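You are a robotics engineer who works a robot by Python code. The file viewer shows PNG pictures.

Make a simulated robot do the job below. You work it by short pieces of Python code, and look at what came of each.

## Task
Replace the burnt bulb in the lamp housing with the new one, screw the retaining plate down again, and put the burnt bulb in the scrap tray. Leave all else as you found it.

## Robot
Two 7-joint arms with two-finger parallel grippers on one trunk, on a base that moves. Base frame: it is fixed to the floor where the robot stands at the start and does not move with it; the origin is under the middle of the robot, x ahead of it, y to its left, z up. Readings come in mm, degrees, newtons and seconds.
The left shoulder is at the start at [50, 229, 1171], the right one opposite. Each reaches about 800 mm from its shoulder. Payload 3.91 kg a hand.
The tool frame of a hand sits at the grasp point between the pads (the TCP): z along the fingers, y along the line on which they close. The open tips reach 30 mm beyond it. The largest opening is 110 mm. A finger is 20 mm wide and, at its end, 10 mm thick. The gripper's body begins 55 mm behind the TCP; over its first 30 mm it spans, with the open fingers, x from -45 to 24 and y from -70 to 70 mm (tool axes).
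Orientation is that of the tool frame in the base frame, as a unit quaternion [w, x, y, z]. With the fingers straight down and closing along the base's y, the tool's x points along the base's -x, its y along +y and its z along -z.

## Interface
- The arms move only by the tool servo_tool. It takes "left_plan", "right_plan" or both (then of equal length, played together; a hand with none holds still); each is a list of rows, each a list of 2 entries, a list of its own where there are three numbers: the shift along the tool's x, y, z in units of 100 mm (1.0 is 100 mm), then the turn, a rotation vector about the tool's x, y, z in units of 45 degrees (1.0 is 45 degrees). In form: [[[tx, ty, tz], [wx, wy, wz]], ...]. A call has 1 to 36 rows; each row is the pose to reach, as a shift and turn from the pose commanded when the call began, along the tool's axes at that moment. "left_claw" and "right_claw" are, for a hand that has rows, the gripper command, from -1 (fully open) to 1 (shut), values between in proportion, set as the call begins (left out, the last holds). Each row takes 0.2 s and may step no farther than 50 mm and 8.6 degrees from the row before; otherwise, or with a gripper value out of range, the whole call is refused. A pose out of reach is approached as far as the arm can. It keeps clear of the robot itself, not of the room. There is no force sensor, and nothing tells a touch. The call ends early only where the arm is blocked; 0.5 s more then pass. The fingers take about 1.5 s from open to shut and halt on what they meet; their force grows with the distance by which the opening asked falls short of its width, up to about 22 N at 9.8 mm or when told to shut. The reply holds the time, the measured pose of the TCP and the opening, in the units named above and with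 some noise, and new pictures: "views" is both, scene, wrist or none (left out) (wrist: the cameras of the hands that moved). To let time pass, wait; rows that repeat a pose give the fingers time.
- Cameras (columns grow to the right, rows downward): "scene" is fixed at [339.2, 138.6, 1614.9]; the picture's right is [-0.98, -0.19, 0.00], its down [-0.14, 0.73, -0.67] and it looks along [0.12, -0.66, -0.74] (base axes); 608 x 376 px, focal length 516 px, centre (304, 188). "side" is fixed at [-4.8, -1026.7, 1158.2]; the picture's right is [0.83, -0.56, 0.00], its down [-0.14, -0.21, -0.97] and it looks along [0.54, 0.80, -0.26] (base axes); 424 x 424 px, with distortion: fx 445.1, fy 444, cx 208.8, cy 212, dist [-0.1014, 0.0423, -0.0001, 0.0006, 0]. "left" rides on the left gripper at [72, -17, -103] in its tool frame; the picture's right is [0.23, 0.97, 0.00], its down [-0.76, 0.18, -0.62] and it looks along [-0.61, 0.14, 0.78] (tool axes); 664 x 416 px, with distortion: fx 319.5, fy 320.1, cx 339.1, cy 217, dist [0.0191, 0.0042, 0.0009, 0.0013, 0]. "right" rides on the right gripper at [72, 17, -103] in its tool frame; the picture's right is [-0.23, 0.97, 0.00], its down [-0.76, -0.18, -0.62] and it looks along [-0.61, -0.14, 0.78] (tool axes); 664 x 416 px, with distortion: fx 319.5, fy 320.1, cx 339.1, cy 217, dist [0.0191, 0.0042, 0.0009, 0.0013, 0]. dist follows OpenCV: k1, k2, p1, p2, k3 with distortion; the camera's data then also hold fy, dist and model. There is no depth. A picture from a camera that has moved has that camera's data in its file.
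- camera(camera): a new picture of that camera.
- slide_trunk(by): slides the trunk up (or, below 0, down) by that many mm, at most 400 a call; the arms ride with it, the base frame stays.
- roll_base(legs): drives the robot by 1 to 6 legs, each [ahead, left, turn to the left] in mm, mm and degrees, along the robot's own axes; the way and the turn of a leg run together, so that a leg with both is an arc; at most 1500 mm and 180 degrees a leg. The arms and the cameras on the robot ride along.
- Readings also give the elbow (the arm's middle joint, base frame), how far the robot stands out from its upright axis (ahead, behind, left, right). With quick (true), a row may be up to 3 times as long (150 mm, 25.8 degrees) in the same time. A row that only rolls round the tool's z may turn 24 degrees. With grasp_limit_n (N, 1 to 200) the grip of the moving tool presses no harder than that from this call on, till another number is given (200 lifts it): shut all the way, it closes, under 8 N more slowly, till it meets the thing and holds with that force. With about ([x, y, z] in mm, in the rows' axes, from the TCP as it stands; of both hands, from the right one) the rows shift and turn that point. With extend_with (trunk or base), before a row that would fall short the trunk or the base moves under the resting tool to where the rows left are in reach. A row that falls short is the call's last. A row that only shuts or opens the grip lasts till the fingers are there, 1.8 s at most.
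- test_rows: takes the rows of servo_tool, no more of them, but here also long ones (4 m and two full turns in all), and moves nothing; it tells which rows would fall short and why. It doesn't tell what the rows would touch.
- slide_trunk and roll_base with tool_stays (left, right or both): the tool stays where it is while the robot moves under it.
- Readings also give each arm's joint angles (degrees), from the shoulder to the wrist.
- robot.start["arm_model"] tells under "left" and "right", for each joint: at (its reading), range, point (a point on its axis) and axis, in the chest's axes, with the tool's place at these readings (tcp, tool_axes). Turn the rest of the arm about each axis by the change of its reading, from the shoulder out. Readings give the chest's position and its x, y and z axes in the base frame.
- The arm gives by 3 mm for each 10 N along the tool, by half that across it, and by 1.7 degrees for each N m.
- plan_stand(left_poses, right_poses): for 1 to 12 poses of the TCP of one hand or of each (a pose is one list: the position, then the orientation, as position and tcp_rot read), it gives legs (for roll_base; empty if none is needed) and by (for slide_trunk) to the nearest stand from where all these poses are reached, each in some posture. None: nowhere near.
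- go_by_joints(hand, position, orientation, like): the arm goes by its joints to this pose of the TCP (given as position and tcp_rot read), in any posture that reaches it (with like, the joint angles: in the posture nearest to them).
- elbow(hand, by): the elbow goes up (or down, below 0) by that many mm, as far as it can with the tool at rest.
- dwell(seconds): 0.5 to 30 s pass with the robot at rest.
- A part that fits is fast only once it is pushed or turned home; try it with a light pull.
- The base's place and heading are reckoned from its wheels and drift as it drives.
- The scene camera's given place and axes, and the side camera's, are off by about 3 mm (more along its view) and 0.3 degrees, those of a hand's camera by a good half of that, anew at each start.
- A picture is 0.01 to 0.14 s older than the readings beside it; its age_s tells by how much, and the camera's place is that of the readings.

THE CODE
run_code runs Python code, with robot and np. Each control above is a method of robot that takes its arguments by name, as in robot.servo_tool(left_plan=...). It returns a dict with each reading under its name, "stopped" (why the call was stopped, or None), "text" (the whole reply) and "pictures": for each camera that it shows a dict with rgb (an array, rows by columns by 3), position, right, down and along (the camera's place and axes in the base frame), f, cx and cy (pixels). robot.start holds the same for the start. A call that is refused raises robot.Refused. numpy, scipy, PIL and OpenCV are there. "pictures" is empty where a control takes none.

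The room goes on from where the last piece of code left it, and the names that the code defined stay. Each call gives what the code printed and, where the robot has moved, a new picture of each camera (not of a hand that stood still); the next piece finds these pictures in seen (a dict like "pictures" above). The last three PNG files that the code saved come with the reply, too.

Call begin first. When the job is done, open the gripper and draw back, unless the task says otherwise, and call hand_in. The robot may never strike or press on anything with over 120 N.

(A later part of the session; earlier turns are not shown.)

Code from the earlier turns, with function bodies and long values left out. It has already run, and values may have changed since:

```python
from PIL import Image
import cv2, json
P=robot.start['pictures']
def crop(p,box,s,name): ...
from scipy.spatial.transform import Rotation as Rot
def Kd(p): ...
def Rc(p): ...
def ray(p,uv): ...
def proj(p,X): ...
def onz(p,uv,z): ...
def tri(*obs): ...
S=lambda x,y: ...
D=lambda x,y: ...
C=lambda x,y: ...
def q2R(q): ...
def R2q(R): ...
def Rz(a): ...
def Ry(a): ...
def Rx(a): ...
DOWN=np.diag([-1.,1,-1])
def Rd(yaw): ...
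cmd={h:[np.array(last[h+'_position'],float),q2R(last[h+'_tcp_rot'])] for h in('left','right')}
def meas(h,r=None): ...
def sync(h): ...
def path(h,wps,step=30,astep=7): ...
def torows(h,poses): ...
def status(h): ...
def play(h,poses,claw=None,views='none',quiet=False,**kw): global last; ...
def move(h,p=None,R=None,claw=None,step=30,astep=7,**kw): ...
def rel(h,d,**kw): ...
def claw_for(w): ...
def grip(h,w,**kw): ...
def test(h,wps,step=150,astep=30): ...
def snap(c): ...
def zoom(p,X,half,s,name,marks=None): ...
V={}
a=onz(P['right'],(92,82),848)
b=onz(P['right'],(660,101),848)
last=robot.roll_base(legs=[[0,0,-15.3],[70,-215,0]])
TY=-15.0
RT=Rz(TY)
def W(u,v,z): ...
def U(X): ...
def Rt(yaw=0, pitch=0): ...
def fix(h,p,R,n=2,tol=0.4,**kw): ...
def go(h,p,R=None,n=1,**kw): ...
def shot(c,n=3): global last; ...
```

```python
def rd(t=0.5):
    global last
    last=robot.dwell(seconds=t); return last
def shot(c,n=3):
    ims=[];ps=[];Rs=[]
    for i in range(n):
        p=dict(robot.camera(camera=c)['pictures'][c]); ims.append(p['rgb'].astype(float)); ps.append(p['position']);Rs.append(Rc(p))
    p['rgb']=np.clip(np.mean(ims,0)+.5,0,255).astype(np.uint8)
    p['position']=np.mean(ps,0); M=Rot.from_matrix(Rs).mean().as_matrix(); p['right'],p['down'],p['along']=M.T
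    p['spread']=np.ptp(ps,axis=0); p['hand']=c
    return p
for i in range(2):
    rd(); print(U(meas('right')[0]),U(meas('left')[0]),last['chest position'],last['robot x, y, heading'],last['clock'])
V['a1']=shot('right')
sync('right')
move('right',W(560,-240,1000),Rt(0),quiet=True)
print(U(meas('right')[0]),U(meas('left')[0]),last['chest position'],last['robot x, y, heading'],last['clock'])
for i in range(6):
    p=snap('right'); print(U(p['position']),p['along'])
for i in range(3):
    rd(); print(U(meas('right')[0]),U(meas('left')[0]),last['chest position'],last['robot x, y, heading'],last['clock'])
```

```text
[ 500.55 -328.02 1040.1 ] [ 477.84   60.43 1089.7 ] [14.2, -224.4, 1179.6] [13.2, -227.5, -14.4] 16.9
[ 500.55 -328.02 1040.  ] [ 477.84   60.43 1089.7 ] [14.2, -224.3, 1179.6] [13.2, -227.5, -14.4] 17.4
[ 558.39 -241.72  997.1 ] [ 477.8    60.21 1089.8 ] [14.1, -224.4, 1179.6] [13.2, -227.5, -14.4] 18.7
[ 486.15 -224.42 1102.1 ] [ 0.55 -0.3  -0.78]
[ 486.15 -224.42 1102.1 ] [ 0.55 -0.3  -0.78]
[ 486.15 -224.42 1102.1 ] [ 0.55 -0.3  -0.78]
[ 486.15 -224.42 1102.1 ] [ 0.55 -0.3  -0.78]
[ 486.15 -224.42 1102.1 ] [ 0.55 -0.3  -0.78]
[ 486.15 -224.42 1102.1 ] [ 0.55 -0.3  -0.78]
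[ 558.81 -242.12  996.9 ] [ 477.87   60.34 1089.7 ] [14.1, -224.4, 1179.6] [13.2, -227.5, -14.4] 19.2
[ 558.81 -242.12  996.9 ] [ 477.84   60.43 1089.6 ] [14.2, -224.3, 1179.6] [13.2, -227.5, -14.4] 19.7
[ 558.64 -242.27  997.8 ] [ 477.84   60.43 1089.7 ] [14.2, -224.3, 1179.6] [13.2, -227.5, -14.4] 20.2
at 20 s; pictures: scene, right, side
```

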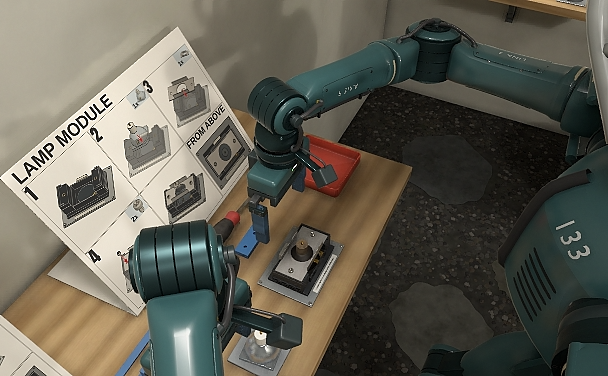

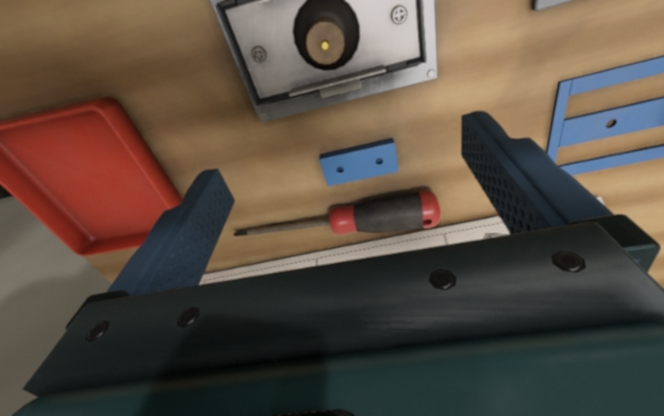

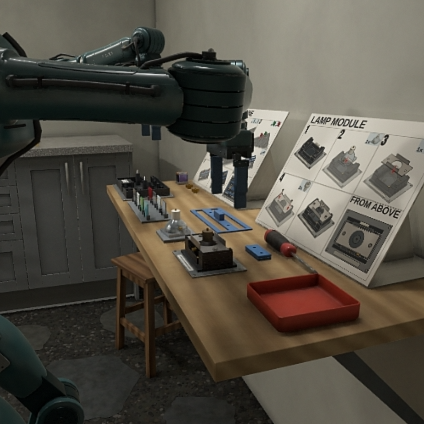

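```python
a=snap('right')['rgb'].astype(float);b=snap('right')['rgb'].astype(float);print('noise',np.std(a-b))
V['a2']=shot('right',4)
h='right'
for d in [(1,0,0)]*4+[(-1,0,0)]*4+[(0,1,0)]*3+[(0,-1,0)]*3+[(0,0,1)]*3+[(0,0,-1)]*3:
    rel(h,RT@np.array(d),quiet=True); e0=U(meas(h)[0]-cmd[h][0]); t0=last['clock']; rd(1.0)
    print(d,U(cmd[h][0]),e0,U(meas(h)[0]-cmd[h][0]),t0,last['chest position'])
f=zoom(V['a2'],(330,130),130,5,'a.png')
```

```text
noise 1.2375096448989116
(1, 0, 0) [ 561. -240. 1000.] [-1.64 -1.87 -0.1 ] [-1.61 -2.38 -0.4 ] 20.8 [14.2, -224.4, 1179.6]
(1, 0, 0) [ 562. -240. 1000.] [-1.23 -0.56 -0.8 ] [-1.26 -0.46 -0.6 ] 22.2 [14.2, -224.3, 1179.6]
(1, 0, 0) [ 563. -240. 1000.] [-1.15 -1.1  -0.6 ] [-1.21 -0.91 -0.4 ] 23.7 [14.2, -224.3, 1179.6]
(1, 0, 0) [ 564. -240. 1000.] [-0.47 -0.44 -1.4 ] [-0.49 -0.34 -1.3 ] 25.1 [14.2, -224.3, 1179.6]
(-1, 0, 0) [ 563. -240. 1000.] [-1.62 -0.91  0.8 ] [-1.06 -1.07  0.6 ] 26.8 [14.2, -224.3, 1179.6]
(-1, 0, 0) [ 562. -240. 1000.] [-1.02 -1.33  0.7 ] [-0.97 -1.53  0.5 ] 28.2 [14.2, -224.3, 1179.6]
(-1, 0, 0) [ 561. -240. 1000.] [-2.11 -0.13 -0.5 ] [-2.2  -0.16 -0.6 ] 29.8 [14.2, -224.3, 1179.6]
(-1, 0, 0) [ 560. -240. 1000.] [-1.83 -0.53  1.3 ] [-1.7 -0.6  1.4] 31.3 [14.2, -224.3, 1179.6]
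(0, 1, 0) [ 560. -239. 1000.] [-0.92 -0.67  1.8 ] [-0.95 -0.57  2.  ] 32.7 [14.2, -224.3, 1179.6]
(0, 1, 0) [ 560. -238. 1000.] [-1.04 -0.04  2.  ] [-1.14 -0.07  2.1 ] 34.2 [14.2, -224.4, 1179.6]
(0, 1, 0) [ 560. -237. 1000.] [-1.14 -1.07  2.1 ] [-1.14 -1.07  2.1 ] 35.5 [14.2, -224.3, 1179.6]
(0, -1, 0) [ 560. -238. 1000.] [-1.14 -0.07  2.1 ] [-0.84 -0.4   1.7 ] 36.8 [14.2, -224.3, 1179.6]
(0, -1, 0) [ 560. -239. 1000.] [-0.82  0.5   1.7 ] [-0.84  0.6   1.7 ] 38.1 [14.2, -224.3, 1179.6]
(0, -1, 0) [ 560. -240. 1000.] [-0.69  1.02  1.2 ] [-0.69  1.02  1.2 ] 39.6 [14.2, -224.3, 1179.6]
(0, 0, 1) [ 560. -240. 1001.] [-1.59 -0.26  1.1 ] [-1.61 -0.16  1.1 ] 41.0 [14.2, -224.3, 1179.6]
(0, 0, 1) [ 560. -240. 1002.] [-2.25 -0.12  1.6 ] [-2.25 -0.12  1.7 ] 42.6 [14.2, -224.3, 1179.6]
(0, 0, 1) [ 560. -240. 1003.] [0.27 0.14 0.7 ] [ 0.32 -0.06  0.8 ] 44.2 [14.2, -224.3, 1179.6]
(0, 0, -1) [ 560. -240. 1002.] [-0.59  1.04  0.7 ] [-0.57  0.95  0.7 ] 45.5 [14.2, -224.3, 1179.6]
(0, 0, -1) [ 560. -240. 1001.] [ 0.02 -0.86  1.6 ] [ 0.05 -0.96  1.6 ] 47.0 [14.2, -224.3, 1179.6]
(0, 0, -1) [ 560. -240. 1000.] [-0.31  0.39  1.4 ] [-0.34  0.49  1.4 ] 48.5 [14.2, -224.3, 1179.6]
a.png origin (200, 0) scale 5
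at 50 s; pictures: scene, right, side, a.png
```

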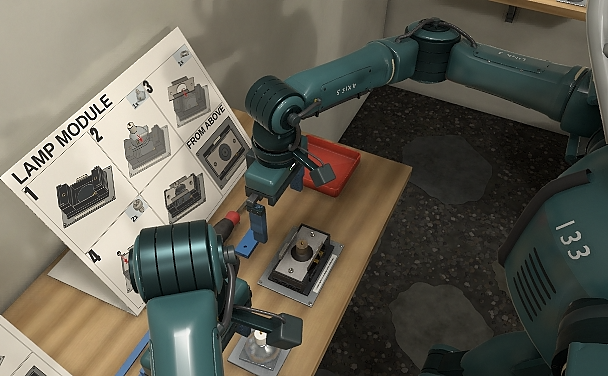

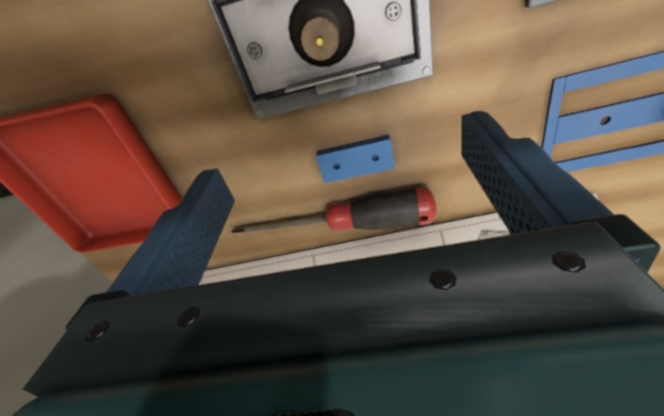

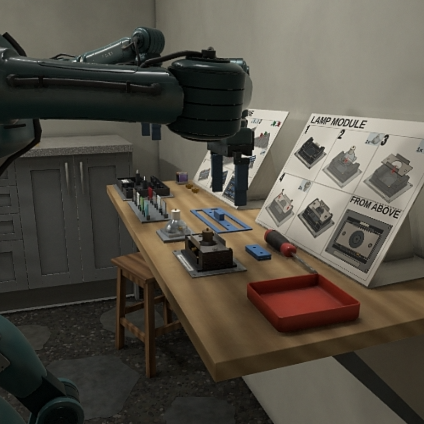

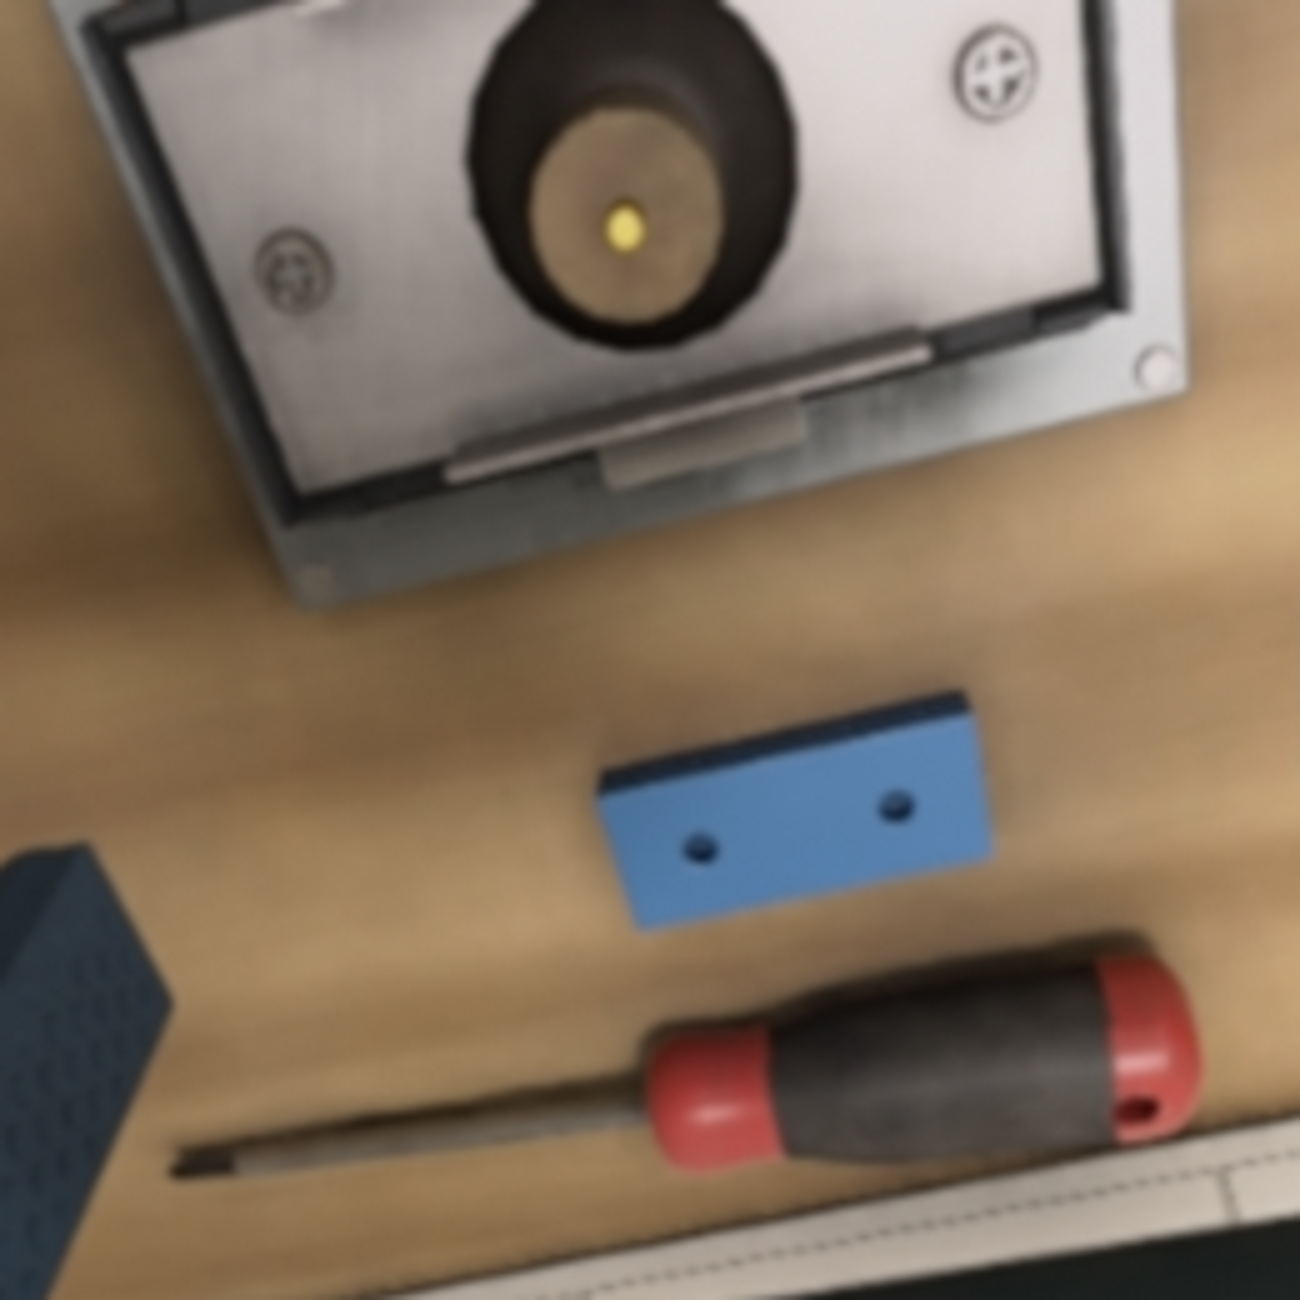

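```python
def look(h,key,p,R):
    r=move(h,p,R,quiet=True)
    assert not r['stopped']
    rd(1.0); s=shot(h,3); s['tcp'],s['R']=meas(h); V[key]=s
    print(key,U(s['tcp']),U(s['tcp']-cmd[h][0]),last[h+'_joint angles'],'chest',last['chest position'])
CAM={'right':np.array([72,17,-103.]),'left':np.array([72,-17,-103.])}
def aim(h,X,R,dist,ang=27):
    # TCP such that X is seen at dist, ang degrees off the tool's z
    d=np.array([-np.sin(np.radians(ang)),(-0.14 if h=='right' else .14),np.cos(np.radians(ang))]); d/=np.linalg.norm(d)
    return X-R@(CAM[h]+d*dist)
Xc=W(550,-240,875)
for i,(yaw,pit,dist) in enumerate([(0,-10,230),(45,-5,230),(90,0,230),(135,0,240),(-45,-5,230)]):
    R=Rt(yaw,pit); p=aim('right',Xc,R,dist); p[2]=max(p[2],975); print(U(p))
    if yaw==-45: move('right',W(520,-300,1020),Rt(30),quiet=True)
    look('right','b%d'%i,p,R)
move('right',W(450,-450,1060),Rt(0))
Image.fromarray(np.vstack([np.hstack([V[k]['rgb'] for k in ks]) for ks in (('b0','b1'),('b2','b3'),('b4','a2'))])).save('a.png')
```

```text
[ 536.42 -225.11  978.89]
b0 [ 536.9  -226.04  979.4 ] [ 0.47 -0.93  0.51] [81.9, 13.3, -80.7, 79.6, -90.0, 99.7, -112.5] chest [14.2, -224.4, 1179.6]
[ 523.51 -245.44  977.31]
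b1 [ 522.94 -245.83  978.8 ] [-0.56 -0.39  1.49] [83.1, 18.0, -83.3, 90.2, -94.2, 98.7, -152.0] chest [14.2, -224.3, 1179.6]
[ 535.11 -271.41  975.  ]
b2 [ 529.34 -258.5   975.8 ] [-5.77 12.9   0.8 ] [88.4, 20.8, -90.4, 92.4, -91.0, 91.6, -172.4] chest [15.6, -224.4, 1179.8]
[ 563.88 -276.9   983.78]
b3 [ 529.34 -258.5   975.8 ] [-34.54  18.39  -7.98] [88.4, 20.8, -90.4, 92.4, -91.0, 91.6, -172.4] chest [15.6, -224.4, 1179.8]
[ 544.56 -213.51  977.31]
b4 [ 580.47 -216.33  965.9 ] [ 35.91  -2.83 -11.41] [86.2, 12.7, -89.7, 76.6, -93.2, 86.1, -0.2] chest [15.0, -225.5, 1185.3]
right pos [ 263.4 -283.7 1058.9] err [-54.8  267.44  -1.1 ] rerr [ -2.65   0.47 -70.04] open 110.1 J [95.4, 11.5, -81.4, 123.2, -78.3, 96.5, 3.4] t 67.1
at 67 s; pictures: scene, right, side, a.png
```

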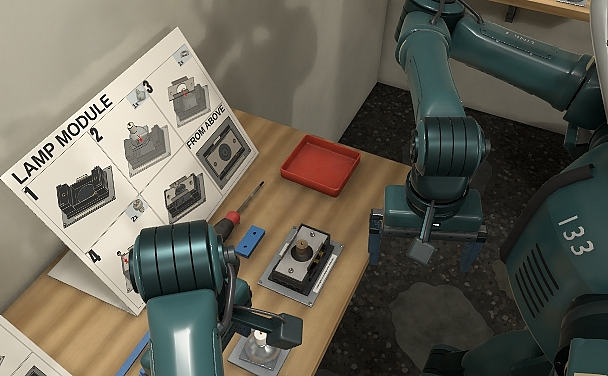

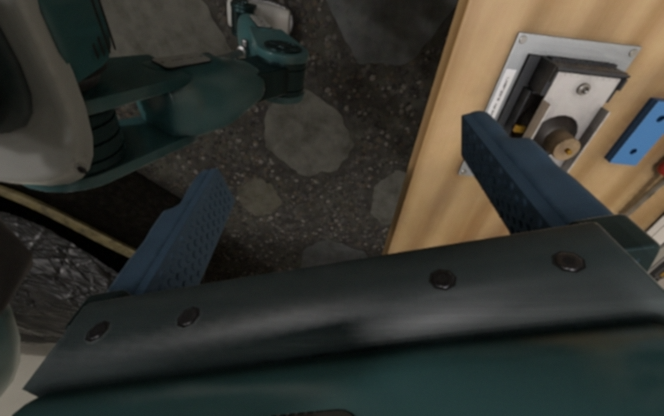

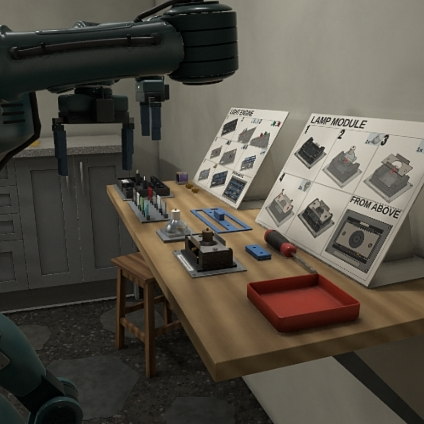

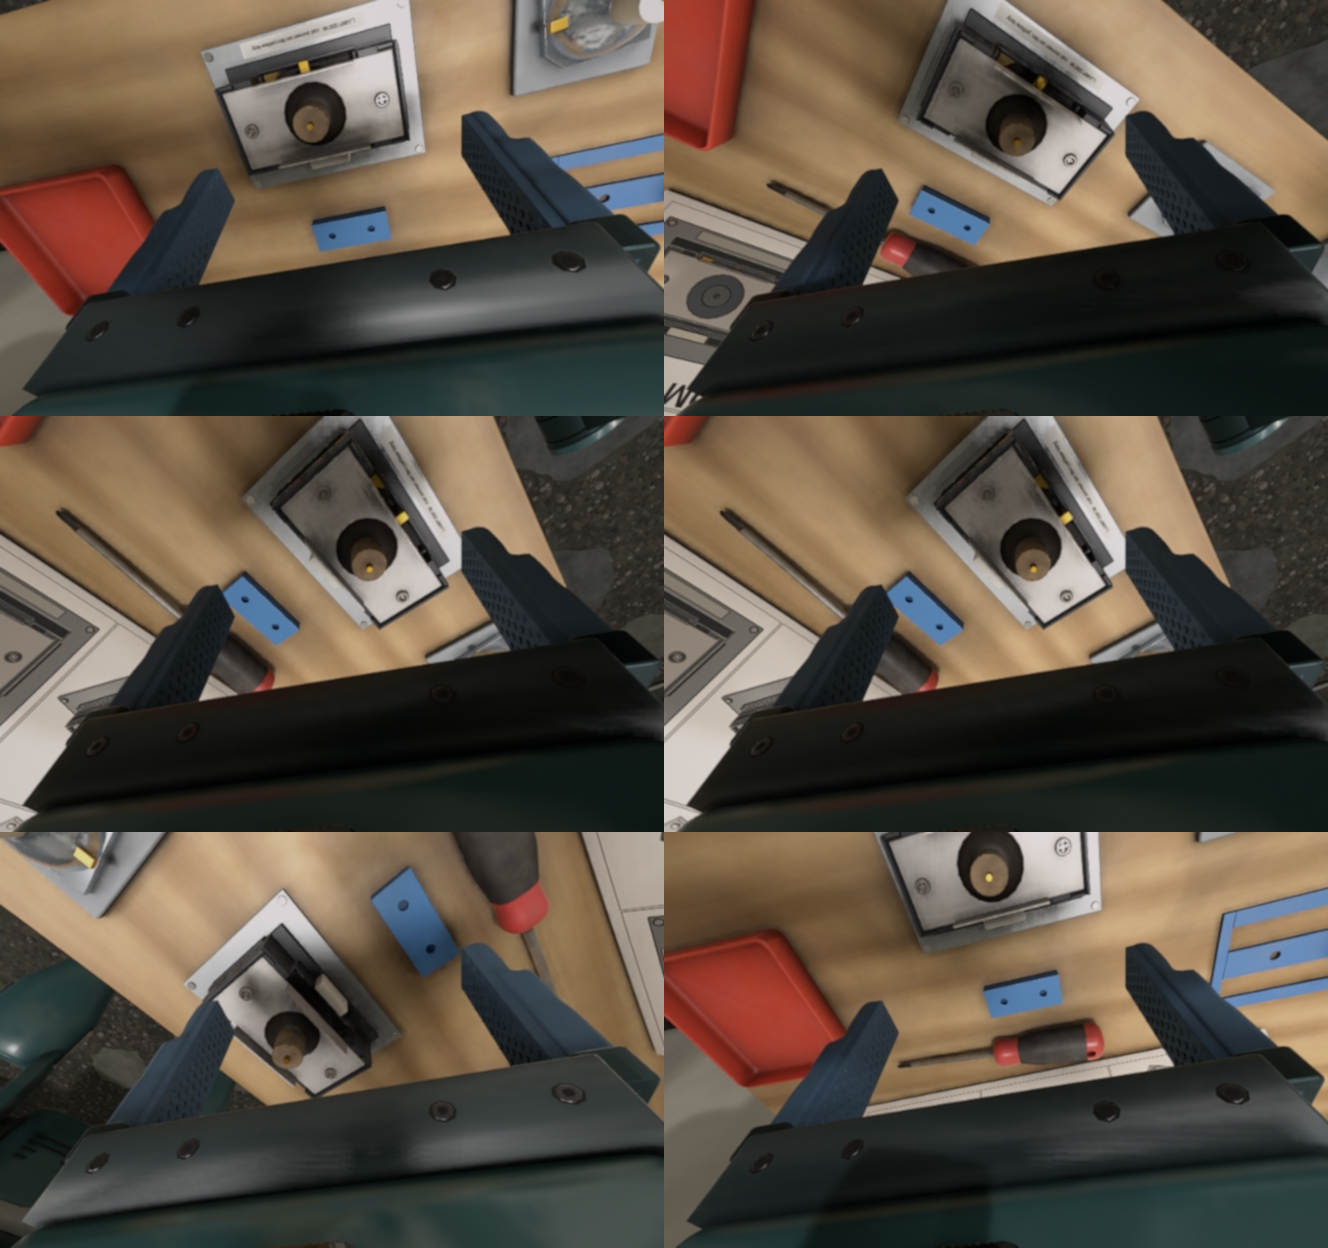

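```python
sync('right')
r=test('right',[(None,Rt(100))]); print({k:v for k,v in r.items() if k not in('text','pictures')})
r=test('right',[(W(450,-450,1060),Rt(0))]); print({k:v for k,v in r.items() if k not in('text','pictures')})
```

```text
every row is in reach
{'stopped': None, 'every row is in reach': ''}
every row is in reach
{'stopped': None, 'every row is in reach': ''}
at 67 s; pictures: scene, side
```

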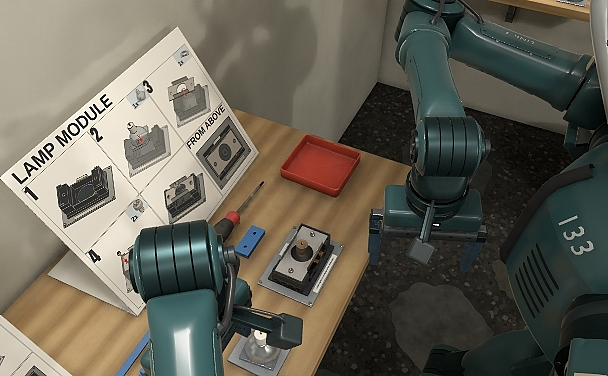

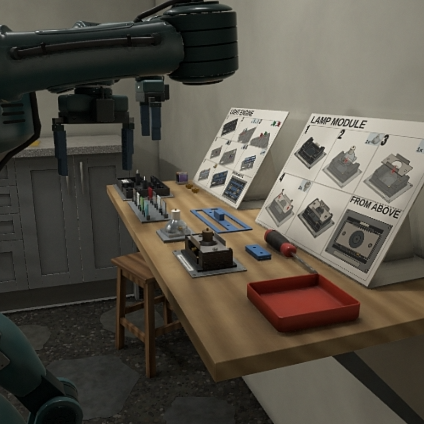

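```python
class Short(Exception): pass
STD=set(robot.start.keys())
def play(h,poses,claw=None,views='none',quiet=False,check=True,tolp=7,tolr=3.5,**kw):
    global last
    poses=list(poses)
    while poses:
        n=0
        for p,R in poses[:36]:
            if np.degrees(Rot.from_matrix(cmd[h][1].T@R).magnitude())>170: break
            n+=1
        ch,poses=poses[:n],poses[n:]
        rows=torows(h,ch)
        if check:
            t=robot.test_rows(**{h+'_plan':rows})['text']
            if not t.startswith('every row is in reach'): raise Short('not moved: '+t)
        a={h+'_plan':rows,'views':views if not poses else 'none'}
        if claw is not None: a[h+'_claw']=claw
        last=robot.servo_tool(**a,**kw)
        cmd[h]=[np.array(ch[-1][0],float),ch[-1][1].copy()]
        p,R=meas(h); ep=np.linalg.norm(p-cmd[h][0]); er=np.degrees(Rot.from_matrix(R@cmd[h][1].T).magnitude())
        extra={k:v for k,v in last.items() if k not in STD}
        if extra: print('EXTRA',extra)
        if last['stopped'] or ep>tolp or er>tolr:
            print(last['text']); sync(h); raise Short('stopped=%s ep=%.1f er=%.1f'%(last['stopped'],ep,er))
    if not quiet: status(h)
    return last
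def status(h):
    p,R=meas(h)
    print(h,'uvz',U(p),'err',U(p-cmd[h][0]),'rerr',U(np.degrees(Rot.from_matrix(R@cmd[h][1].T).as_rotvec())),'open',last[h+'_opening'],'J',last[h+'_joint angles'],'t',last['clock'])
move('right',W(450,-480,1060),Rt(0))
rd(1); sync('left')
move('left',W(500,-150,1050),Rt(0))
for i,(yaw,pit,dist) in enumerate([(0,-10,230),(-45,-5,230),(-90,0,230),(25,0,240)]):
    R=Rt(yaw,pit); p=aim('left',Xc,R,dist); p[2]=max(p[2],975)
    try: look('left','c%d'%i,p,R)
    except Short as e: print(i,e)
```

```text
EXTRA {"right joints allow a turn about the tool's z of": [290.0, -50.0]}
right uvz [ 448.54 -481.62 1056.5 ] err [-1.46 -1.62 -3.5 ] rerr [-0.01  0.11 -0.06] open 110.1 J [83.7, 65.8, -70.4, 121.7, -84.8, 103.1, -123.1] t 69.9
EXTRA {"left joints allow a turn about the tool's z of": [60.0, -280.0]}
left uvz [ 495.71 -148.46 1048.2 ] err [-4.29  1.54 -1.8 ] rerr [ 0.36 -0.07 -0.06] open 109.9 J [94.8, 25.6, -86.4, 102.1, -84.8, 94.9, -103.9] t 73.1
EXTRA {"left joints allow a turn about the tool's z of": [50.0, -290.0]}
c0 [ 531.33 -257.04  977.9 ] [-5.09 -2.15 -0.99] [86.9, 2.3, -89.5, 70.2, -83.8, 93.1, -112.7] chest [13.8, -224.7, 1186.6]
EXTRA {"left joints allow a turn about the tool's z of": [20.0, -320.0]}
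c1 [ 521.74 -233.21  975.  ] [-1.77  1.35 -2.31] [88.0, 6.7, -91.3, 80.9, -89.3, 92.6, -151.4] chest [13.8, -224.7, 1186.6]
2 not moved: left hand would fall short: row 4, 5, 6, 7 (row 4: joint 7 at its end (1 is at the shoulder); short by 3.0 mm and 5.0 degrees; another posture of the arm reaches the last pose; with extend_with the robot looks for a place from which the rows are in reach)
EXTRA {"left joints allow a turn about the tool's z of": [90.0, -250.0]}
c3 [ 521.55 -269.6   983.5 ] [-2.79  0.33 -0.28] [89.3, 2.9, -92.1, 79.5, -90.0, 87.9, -79.3] chest [14.6, -224.4, 1189.9]
at 82 s; pictures: scene, right, left, side
```

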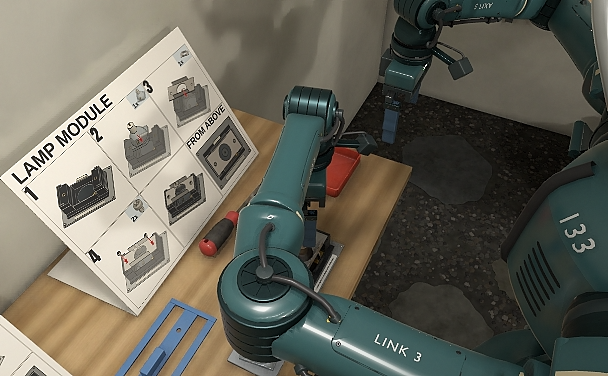

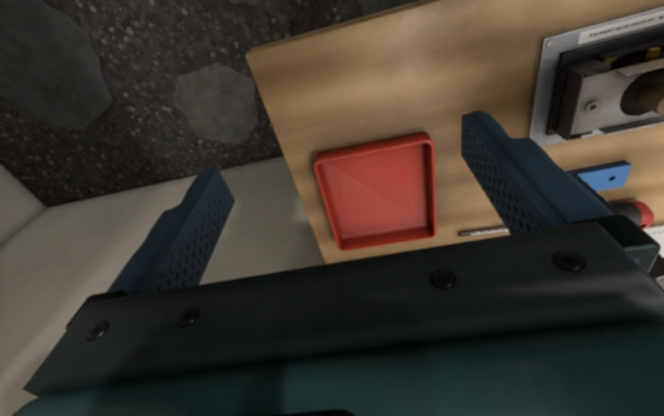

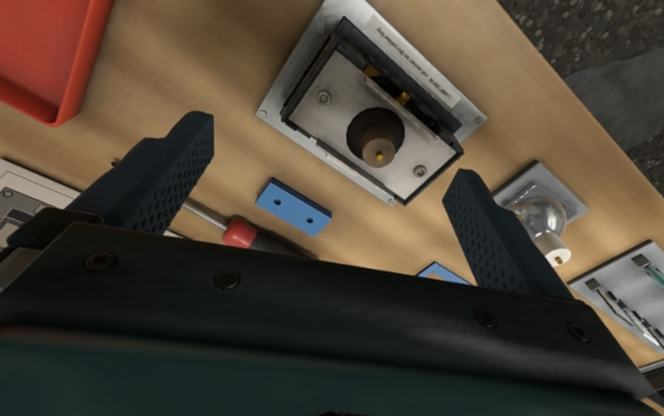

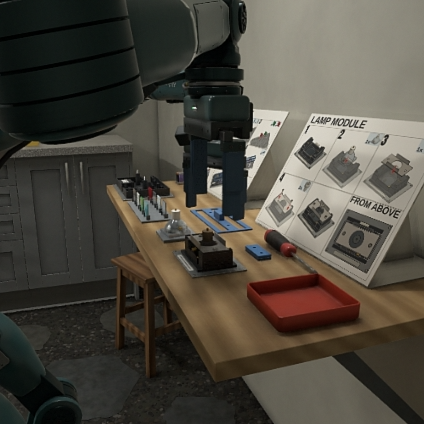

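```python
STD|={"right joints allow a turn about the tool's z of","left joints allow a turn about the tool's z of"}
for i,(yaw,pit,dist) in [(4,(90,0,230)),(5,(150,0,230)),(6,(200,0,230))]:
    R=Rt(yaw,pit); p=aim('left',Xc,R,dist); p[2]=max(p[2],975)
    look('left','c%d'%i,p,R)
move('left',W(520,-220,1000),Rt(100),quiet=True)
look('left','c7',W(500,-240,965),Rt(0,0))
look('left','c8',W(490,-75,965),Rt(0,0))
look('left','c9',W(500,-90,965),Rt(90,0))
move('left',W(470,20,1050),Rt(0))
Image.fromarray(np.vstack([np.hstack([V[k]['rgb'] for k in ks]) for ks in (('c4','c5'),('c6','c7'),('c8','c9'))])).save('a.png')
```

```text
c4 [ 561.85 -271.64  974.9 ] [-3.04 -0.23 -0.1 ] [88.4, -0.3, -92.4, 68.1, -90.7, 87.1, -22.5] chest [14.6, -224.4, 1189.9]
c5 [ 582.91 -241.67  974.9 ] [-1.74  1.14 -0.1 ] [88.3, 3.0, -92.2, 66.9, -90.7, 87.2, 33.0] chest [14.6, -224.4, 1189.9]
c6 [ 572.72 -214.06  974.9 ] [-1.7  1.2 -0.1] [88.2, 9.2, -92.0, 75.0, -91.2, 87.1, 85.0] chest [14.6, -224.4, 1189.9]
c7 [ 495.35 -240.59  965.1 ] [-4.65 -0.59  0.1 ] [87.5, 9.6, -93.2, 90.7, -92.5, 86.3, -99.8] chest [14.6, -224.4, 1189.9]
c8 [489.11 -73.2  964.8 ] [-0.89  1.8  -0.2 ] [87.6, 39.5, -93.7, 110.2, -93.6, 85.6, -110.2] chest [14.6, -224.4, 1189.9]
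c9 [495.53 -89.81 964.3 ] [-4.47  0.19 -0.7 ] [87.9, 36.0, -94.0, 107.2, -93.1, 85.6, -19.6] chest [14.6, -224.4, 1189.9]
left uvz [ 466.36   20.6  1049.7 ] err [-3.64  0.6  -0.3 ] rerr [ 0.04 -0.34 -0.17] open 109.9 J [94.5, 57.2, -85.6, 117.6, -84.3, 95.9, -120.2] t 109.3
at 109 s; pictures: scene, left, side, a.png
```

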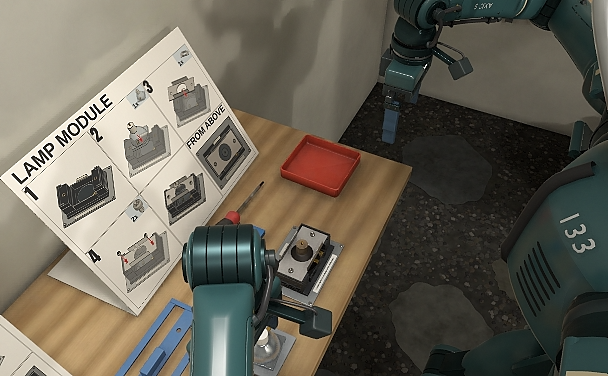

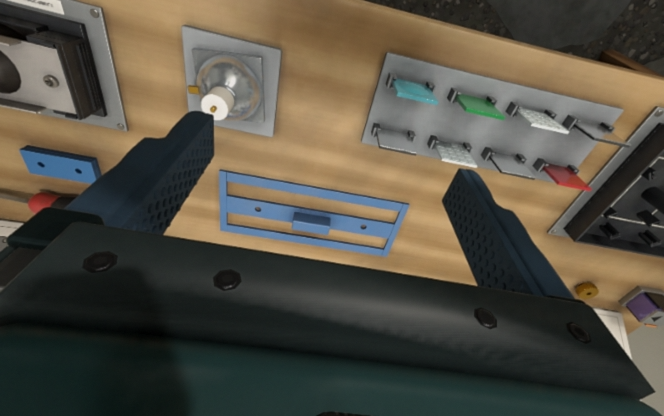

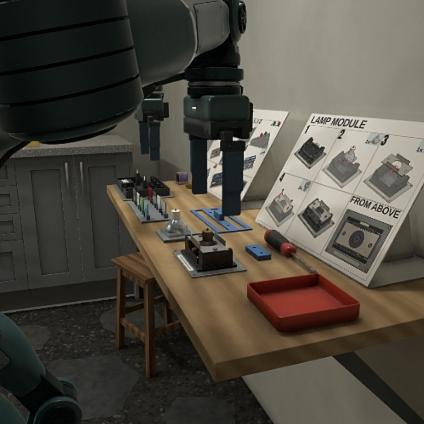

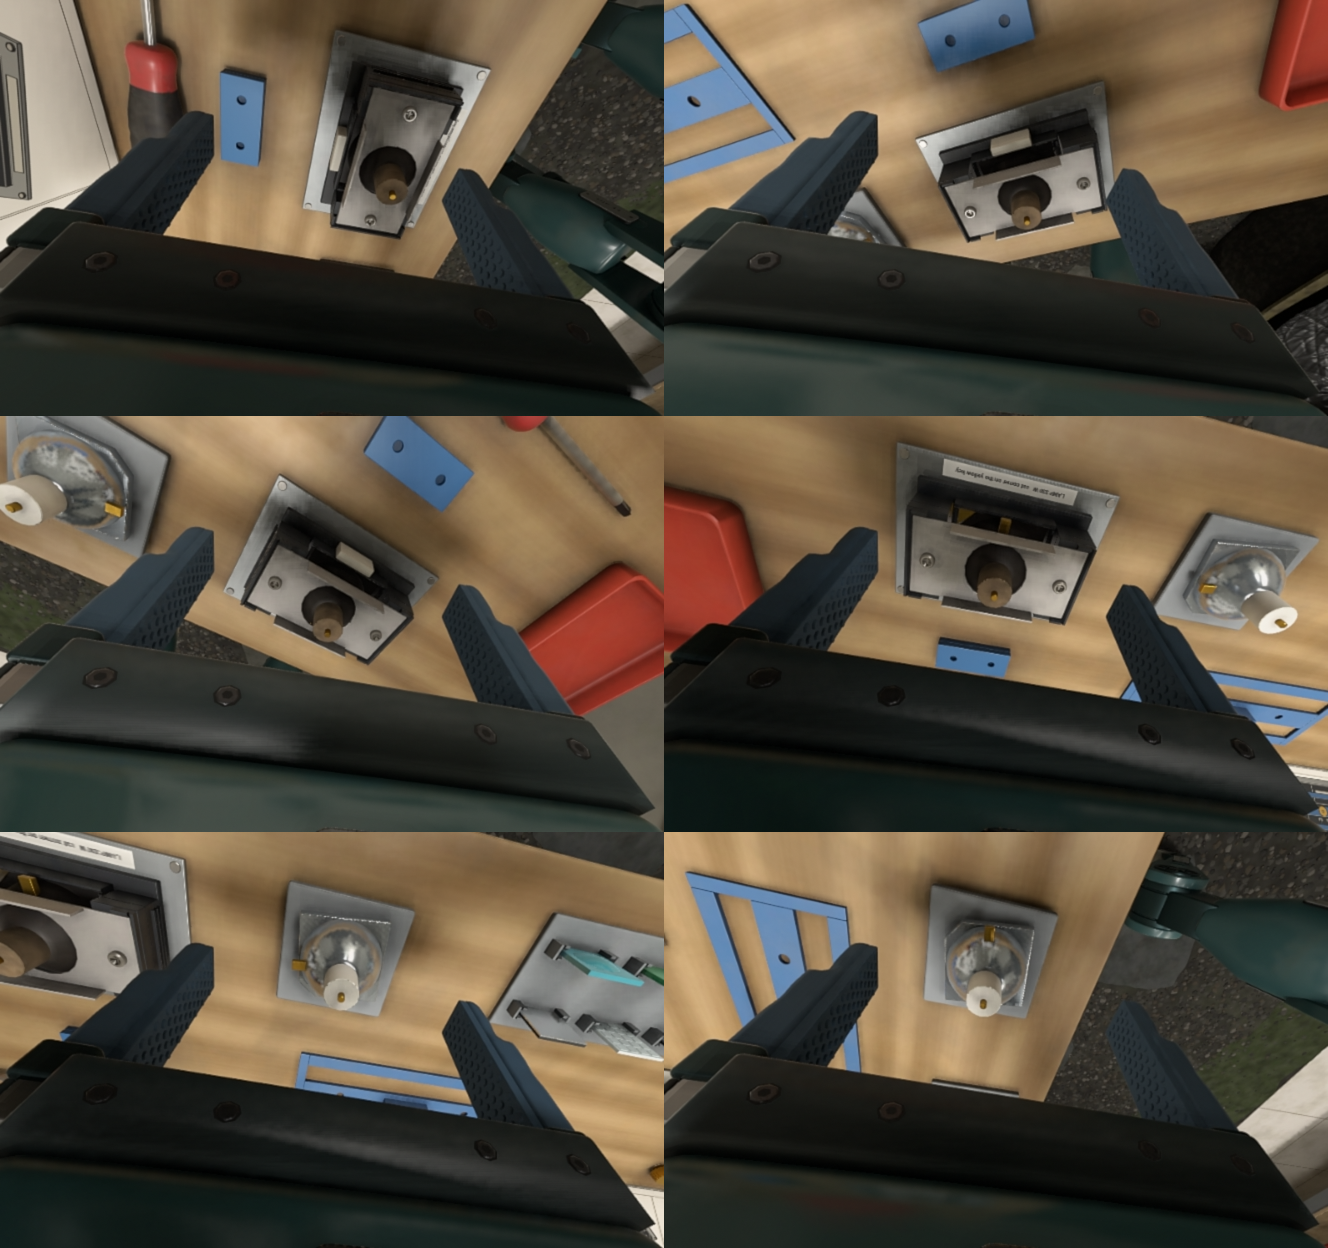

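```python
from scipy.optimize import least_squares, minimize
from scipy.ndimage import map_coordinates, gaussian_filter
clicks={
'b0':dict(sR=(252,131),sL=(381.5,100),hR=(332,236),hL=(371,229),pin=(310,126.5),FR=(209,58),BL=(419,149)),
'b1':dict(sR=(293,90),sL=(406,159),hR=(267,210.5),hL=(303,227.5),pin=(353,142.5),FL=(467,101),BL=(390,197)),
'b2':dict(sR=(324,78),sL=(402.5,180),hR=(245,183.5),hL=(275.5,211),pin=(369.5,152),BL=(364,208)),
'b4':dict(sL=(246,162),sR=(331,241),hL=(403.5,73.5),hR=(430,117),pin=(287,226),BL=(282,68),FL=(193,153)),
'a2':dict(sR=(258.5,54),sL=(398.5,14.5),hR=(340,169.3),hL=(379,161),pin=(324.7,45.3),BL=(431,73.3)),
'a1':dict(sR=(403,95),sL=(517,68),hR=(433,181),pin=(470,94),FR=(361,28),BR=(378,137)),
'c3':dict(sR=(324,98),sL=(420,171),hR=(277,202),hL=(309,221),pin=(380,157),BR=(263,114),FL=(481,119)),
'c4':dict(sR=(410,115),sL=(370.5,219.5),hR=(241.5,100),hL=(240,146),pin=(392.5,196),FR=(482,75),BR=(341,38),BL=(308,206)),
'c5':dict(sL=(306,212.5),sR=(419.5,183),hL=(286.5,40.5),hR=(340.5,20.5),pin=(363,220),BL=(259,143),BR=(434,91)),
'c6':dict(sL=(275,166.5),sR=(376,219),hL=(398,30),hR=(440.5,63.5),pin=(328,213.5),BL=(282,68.5),FL=(230,175),BR=(431,163)),
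'c7':dict(sR=(263,144.5),sL=(395.5,170),hR=(290,242),hL=(327,248),pin=(329.5,181),FR=(243,37),FL=(445,85),BR=(237,173))}
HE={'left':np.zeros(6),'right':np.zeros(6)}
def cal(p,he=None):
    if 'raw' in p: p=p['raw']
    he=HE[p['hand']] if he is None else he
    q=dict(p); R=Rc(p); q['position']=p['position']+R@he[:3]
    q['right'],q['down'],q['along']=(R@Rot.from_rotvec(np.radians(he[3:])).as_matrix()).T
    q['raw']=p
    return q
def BA(obs,show=True):
    names=sorted({n for k in obs for n in obs[k]}); keys=list(obs)
    X0=[tri(*[(V[k],obs[k][n]) for k in obs if n in obs[k]])[0] for n in names]
    def res(x):
        he={'left':x[:6],'right':x[6:12]}; X=x[12:12+3*len(names)].reshape(-1,3); dv=x[12+3*len(names):].reshape(-1,6); r=[]
        for j,k in enumerate(keys):
            q=cal(V[k],he[V[k]['hand']]+dv[j]); ns=list(obs[k])
            r+=list(((proj(q,[X[names.index(n)] for n in ns])-np.array([obs[k][n] for n in ns]))/0.4).ravel())
        pr=np.array([1.8]*3+[.18]*3)
        return np.r_[r,x[:6]/pr,x[6:12]/pr,(dv/np.array([.25]*3+[.06]*3)).ravel()]
    s=least_squares(res,np.r_[np.zeros(12),np.ravel(X0),np.zeros(6*len(keys))],loss='soft_l1')
    x=s.x; HE['left']=x[:6];HE['right']=x[6:12]; X=dict(zip(names,x[12:12+3*len(names)].reshape(-1,3)))
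    if show:
        sd=np.sqrt(np.diag(np.linalg.inv(s.jac.T@s.jac)))
        print(HE,sd[:12])
        for n in names: print(n,U(X[n]))
        for k in keys:
            q=cal(V[k]); e=np.array([proj(q,X[n])[0]-obs[k][n] for n in obs[k]]); print(k,'mean',e.mean(0),'sd',e.std(0))
    return X
X=BA(clicks)
```

```text
{'left': array([ 0.04,  1.  ,  2.06, -0.21,  0.04, -0.03]), 'right': array([ 0.12,  1.31,  0.44, -0.01,  0.01, -0.19])} [0.51 1.12 1.24 0.15 0.12 0.12 0.46 0.97 1.25 0.12 0.11 0.13]
BL [ 566.38 -174.29  855.71]
BR [ 567.46 -304.07  855.42]
FL [ 472.29 -175.31  855.34]
FR [ 473.66 -304.34  856.13]
hL [ 624.26 -221.98  862.72]
hR [ 624.44 -255.77  862.59]
pin [ 520.56 -239.37  916.32]
sL [ 519.75 -197.75  890.57]
sR [ 520.31 -281.2   890.94]
b0 mean [-0.34 -0.58] sd [0.13 0.36]
b1 mean [1.29 0.95] sd [1.24 1.14]
b2 mean [1.96 0.24] sd [0.18 0.35]
b4 mean [-0.35  0.17] sd [0.47 0.5 ]
a2 mean [-0.66 -0.25] sd [0.25 0.24]
a1 mean [-0.54 -0.21] sd [0.46 0.27]
c3 mean [-0.77  0.03] sd [0.64 0.27]
c4 mean [-1.11 -0.13] sd [0.55 0.92]
c5 mean [ 0.35 -1.69] sd [0.26 0.77]
c6 mean [0.56 1.21] sd [0.17 1.01]
c7 mean [0.31 0.68] sd [1.07 0.29]
at 109 s; pictures: none, as the robot has not moved
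```

```python
def samp(p,Xs,gray=True):
    uv=proj(p,Xs.reshape(-1,3)); im=p['rgb'].astype(float)
    if gray: return map_coordinates(im.mean(2),[uv[:,1],uv[:,0]],order=3,mode='nearest').reshape(Xs.shape[:-1])
    return np.stack([map_coordinates(im[...,c],[uv[:,1],uv[:,0]],order=3,mode='constant') for c in range(3)],-1).reshape(Xs.shape)
def rect(p,u,v,z,hu,hv,s=8,grid=10,gamma=1):
    # top view, up=+u, left=+v
    us=u+hu-(np.arange(int(2*hu*s))+.5)/s; vs=v+hv-(np.arange(int(2*hv*s))+.5)/s
    G=np.stack(list(np.meshgrid(us,vs,indexing='ij'))+[np.full((len(us),len(vs)),z)],-1)@RT.T
    uv=proj(p,G.reshape(-1,3)).reshape(len(us),len(vs),2).astype(np.float32)
    a=cv2.remap(p['rgb'],uv[...,0],uv[...,1],cv2.INTER_CUBIC)
    if gamma!=1: a=(255*(a/255.)**gamma).astype(np.uint8)
    a=np.ascontiguousarray(a)
    if grid:
        for gu in np.arange(np.ceil((u-hu)/grid)*grid,u+hu,grid):
            y=int((u+hu-gu)*s); cv2.putText(a,'%g'%gu,(0,y+4),0,.4,(255,255,0),1)
            for gv in np.arange(np.ceil((v-hv)/grid)*grid,v+hv,grid):
                x=int((v+hv-gv)*s); cv2.drawMarker(a,(x,y),(0,255,0),cv2.MARKER_CROSS,5,1)
        for gv in np.arange(np.ceil((v-hv)/grid)*grid,v+hv,grid):
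            cv2.putText(a,'%g'%gv,(int((v+hv-gv)*s)-18,12),0,.4,(255,255,0),1)
    return a
def circfit(p,X0,r,sign,sr=1.2):
    # centre of a level circle of radius about r; sign=+1: brighter outside
    th=np.linspace(0,2*np.pi,48,endpoint=False); e=np.stack([np.cos(th),np.sin(th),0*th],-1)
    c=np.array(X0,float)
    for it in range(3):
        rs=r+np.linspace(-sr,sr,25)
        I=samp(p,c+rs[None,:,None]*e[:,None,:]); g=np.gradient(I,axis=1)
        g=g*sign if sign else np.abs(g)
        w=np.maximum(g,0)**3+1e-9; rr=(w*rs).sum(1)/w.sum(1); ww=np.minimum(g.max(1).clip(0),np.median(g.max(1)))
        A=np.c_[e[:,:2],np.ones(48)]; sol=np.linalg.lstsq(A*ww[:,None],rr*ww,rcond=None)[0]; c[:2]+=sol[:2]
    return c,sol[2]
obs={}
for k in clicks:
    q=cal(V[k]); obs[k]={}; s=''
    for n,uv in clicks[k].items():
        c0=onz(q,uv,X[n][2])
        if n[0]=='h': c,r=circfit(q,c0,2.8,1)
        elif n[0]=='s': c,r=circfit(q,c0,4.4,1)
        elif n=='pin': c,r=c0,0
        else: c,r=circfit(q,c0,2.9,0)
        obs[k][n]=tuple(proj(q,c)[0]); s+=' %s %.1f %s'%(n,r,np.round(np.array(obs[k][n])-uv,1))
    print(k,s)
X=BA(obs)
def pnp(p,ob,Xs=None,pt=1.0,pr=.25):
    Xs=Xs or X
    he0=HE[p['hand']]
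    f=lambda d:np.r_[((proj(cal(p,he0+d),[Xs[n] for n in ob])-np.array(list(ob.values())))/.3).ravel(),d/np.array([pt]*3+[pr]*3)]
    return cal(p,he0+least_squares(f,np.zeros(6),loss='soft_l1').x)
Q={k:pnp(V[k],obs[k]) for k in obs}
Image.fromarray(np.vstack([np.hstack([rect(Q[k],520,-240,888,45,70,5,gamma=.7) for k in ks]) for ks in(('b0','a2'),('c4','c7'),('c5','b2'))])).save('a.png')
Image.fromarray(np.vstack([rect(Q[k],670,-290,864,60,130,5) for k in ('a2','b2')])).save('b.png')
```

```text
b0  sR 4.7 [-0.4 -0.2] sL 4.6 [-0.5 -1.1] hR 2.8 [-0.1 -0.5] hL 2.9 [-0.2 -0.8] pin 0.0 [-0. -0.] FR 3.1 [-0.8 -1. ] BL 3.2 [ 1.5 -0.2]
b1  sR 4.6 [-1.2 -1.1] sL 4.4 [-1.  -0.3] hR 2.8 [ 0.1 -0.4] hL 2.7 [-0.2 -0.1] pin 0.0 [ 0. -0.] FL 3.3 [1.4 0.2] BL 2.9 [-0.4  0.8]
b2  sR 4.0 [ 0.6 -0. ] sL 4.6 [-0.7 -0.7] hR 2.8 [-0.4 -0.5] hL 2.7 [-0.4 -0.6] pin 0.0 [0. 0.] BL 3.5 [-0.6  0.4]
b4  sL 5.0 [ 0.3 -0.7] sR 4.9 [-0.7 -0.2] hL 3.2 [-0.7 -0.5] hR 2.9 [ 0.1 -0.6] pin 0.0 [0. 0.] BL 2.9 [-0.6  0.3] FL 3.2 [-1.7  0.2]
a2  sR 4.7 [ 0.  -0.1] sL 4.4 [-0.7 -0.8] hR 2.8 [-0.3 -0.1] hL 2.9 [-0.2 -0.2] pin 0.0 [-0.  0.] BL 3.2 [1.4 1. ]
a1  sR 4.3 [-1.3 -0.8] sL 4.4 [-0.7 -0.8] hR 2.6 [-0.3 -0. ] pin 0.0 [-0.  0.] FR 2.5 [-1.6 -0.3] BR 3.2 [0.  0.4]
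c3  sR 4.2 [ 0.1 -1.7] sL 4.7 [-0.8 -0.7] hR 2.8 [ 0.  -0.3] hL 2.7 [ 0.3 -0.8] pin 0.0 [0. 0.] BR 3.3 [-1.5  0.4] FL 3.4 [-0.2  0.2]
c4  sR 3.8 [ 1.8 -1.2] sL 4.6 [-0.7 -0.6] hR 3.1 [-0.4 -0.3] hL 3.0 [-0.3 -0.7] pin 0.0 [ 0. -0.] FR 3.1 [0.2 0.9] BR 3.2 [1.8 1.3] BL 3.1 [-0.5  0.1]
c5  sL 4.6 [-0. -2.] sR 4.8 [-0.7 -0.3] hL 3.2 [-0.6 -0.1] hR 3.3 [-0.6 -0. ] pin 0.0 [ 0. -0.] BL 2.9 [-1.1  1. ] BR 3.2 [ 0.4 -0.5]
c6  sL 4.7 [-0.3 -0.5] sR 4.9 [-0.7 -0.2] hL 3.3 [-0.4 -0.1] hR 3.1 [-0.5  0.1] pin 0.0 [0. 0.] BL 2.9 [-1.1  0.8] FL 3.2 [-0.4  0. ] BR 3.2 [-0.3  1.1]
c7  sR 4.4 [ 0.2 -1.8] sL 4.5 [-0.7 -0.6] hR 2.8 [-1.   0.1] hL 2.8 [-0.5  0.1] pin 0.0 [-0. -0.] FR 3.0 [-3.1 -0.8] FL 3.3 [2.6 0.2] BR 3.0 [-1.5  0.1]
{'left': array([-0.23,  0.62,  1.14, -0.24,  0.17, -0.05]), 'right': array([ 0.16,  0.54, -0.23, -0.13, -0.02, -0.14])} [0.59 1.02 1.11 0.16 0.15 0.12 0.45 0.89 1.12 0.14 0.11 0.13]
BL [ 566.27 -173.59  856.04]
BR [ 566.9  -304.76  855.93]
FL [ 471.24 -174.11  854.89]
FR [ 472.68 -304.85  855.72]
hL [ 624.59 -221.78  861.22]
hR [ 624.79 -255.85  861.37]
pin [ 520.1  -239.32  915.84]
sL [ 519.3  -197.52  888.86]
sR [ 519.57 -281.57  889.46]
b0 mean [-0.21 -0.29] sd [0.28 0.26]
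b1 mean [2.11 0.86] sd [1.1  1.16]
b2 mean [2.64 0.29] sd [0.25 0.28]
b4 mean [-0.29  0.37] sd [0.29 0.49]
a2 mean [-0.67 -0.31] sd [0.25 0.41]
a1 mean [-0.66 -0.46] sd [0.6  0.31]
c3 mean [-0.54 -0.  ] sd [0.35 0.46]
c4 mean [-1.18  0.02] sd [0.93 0.49]
c5 mean [ 0.48 -0.94] sd [0.35 0.36]
c6 mean [0.16 1.43] sd [0.37 1.09]
c7 mean [0.71 0.21] sd [0.34 0.36]
at 109 s; pictures: a.png, b.png
```

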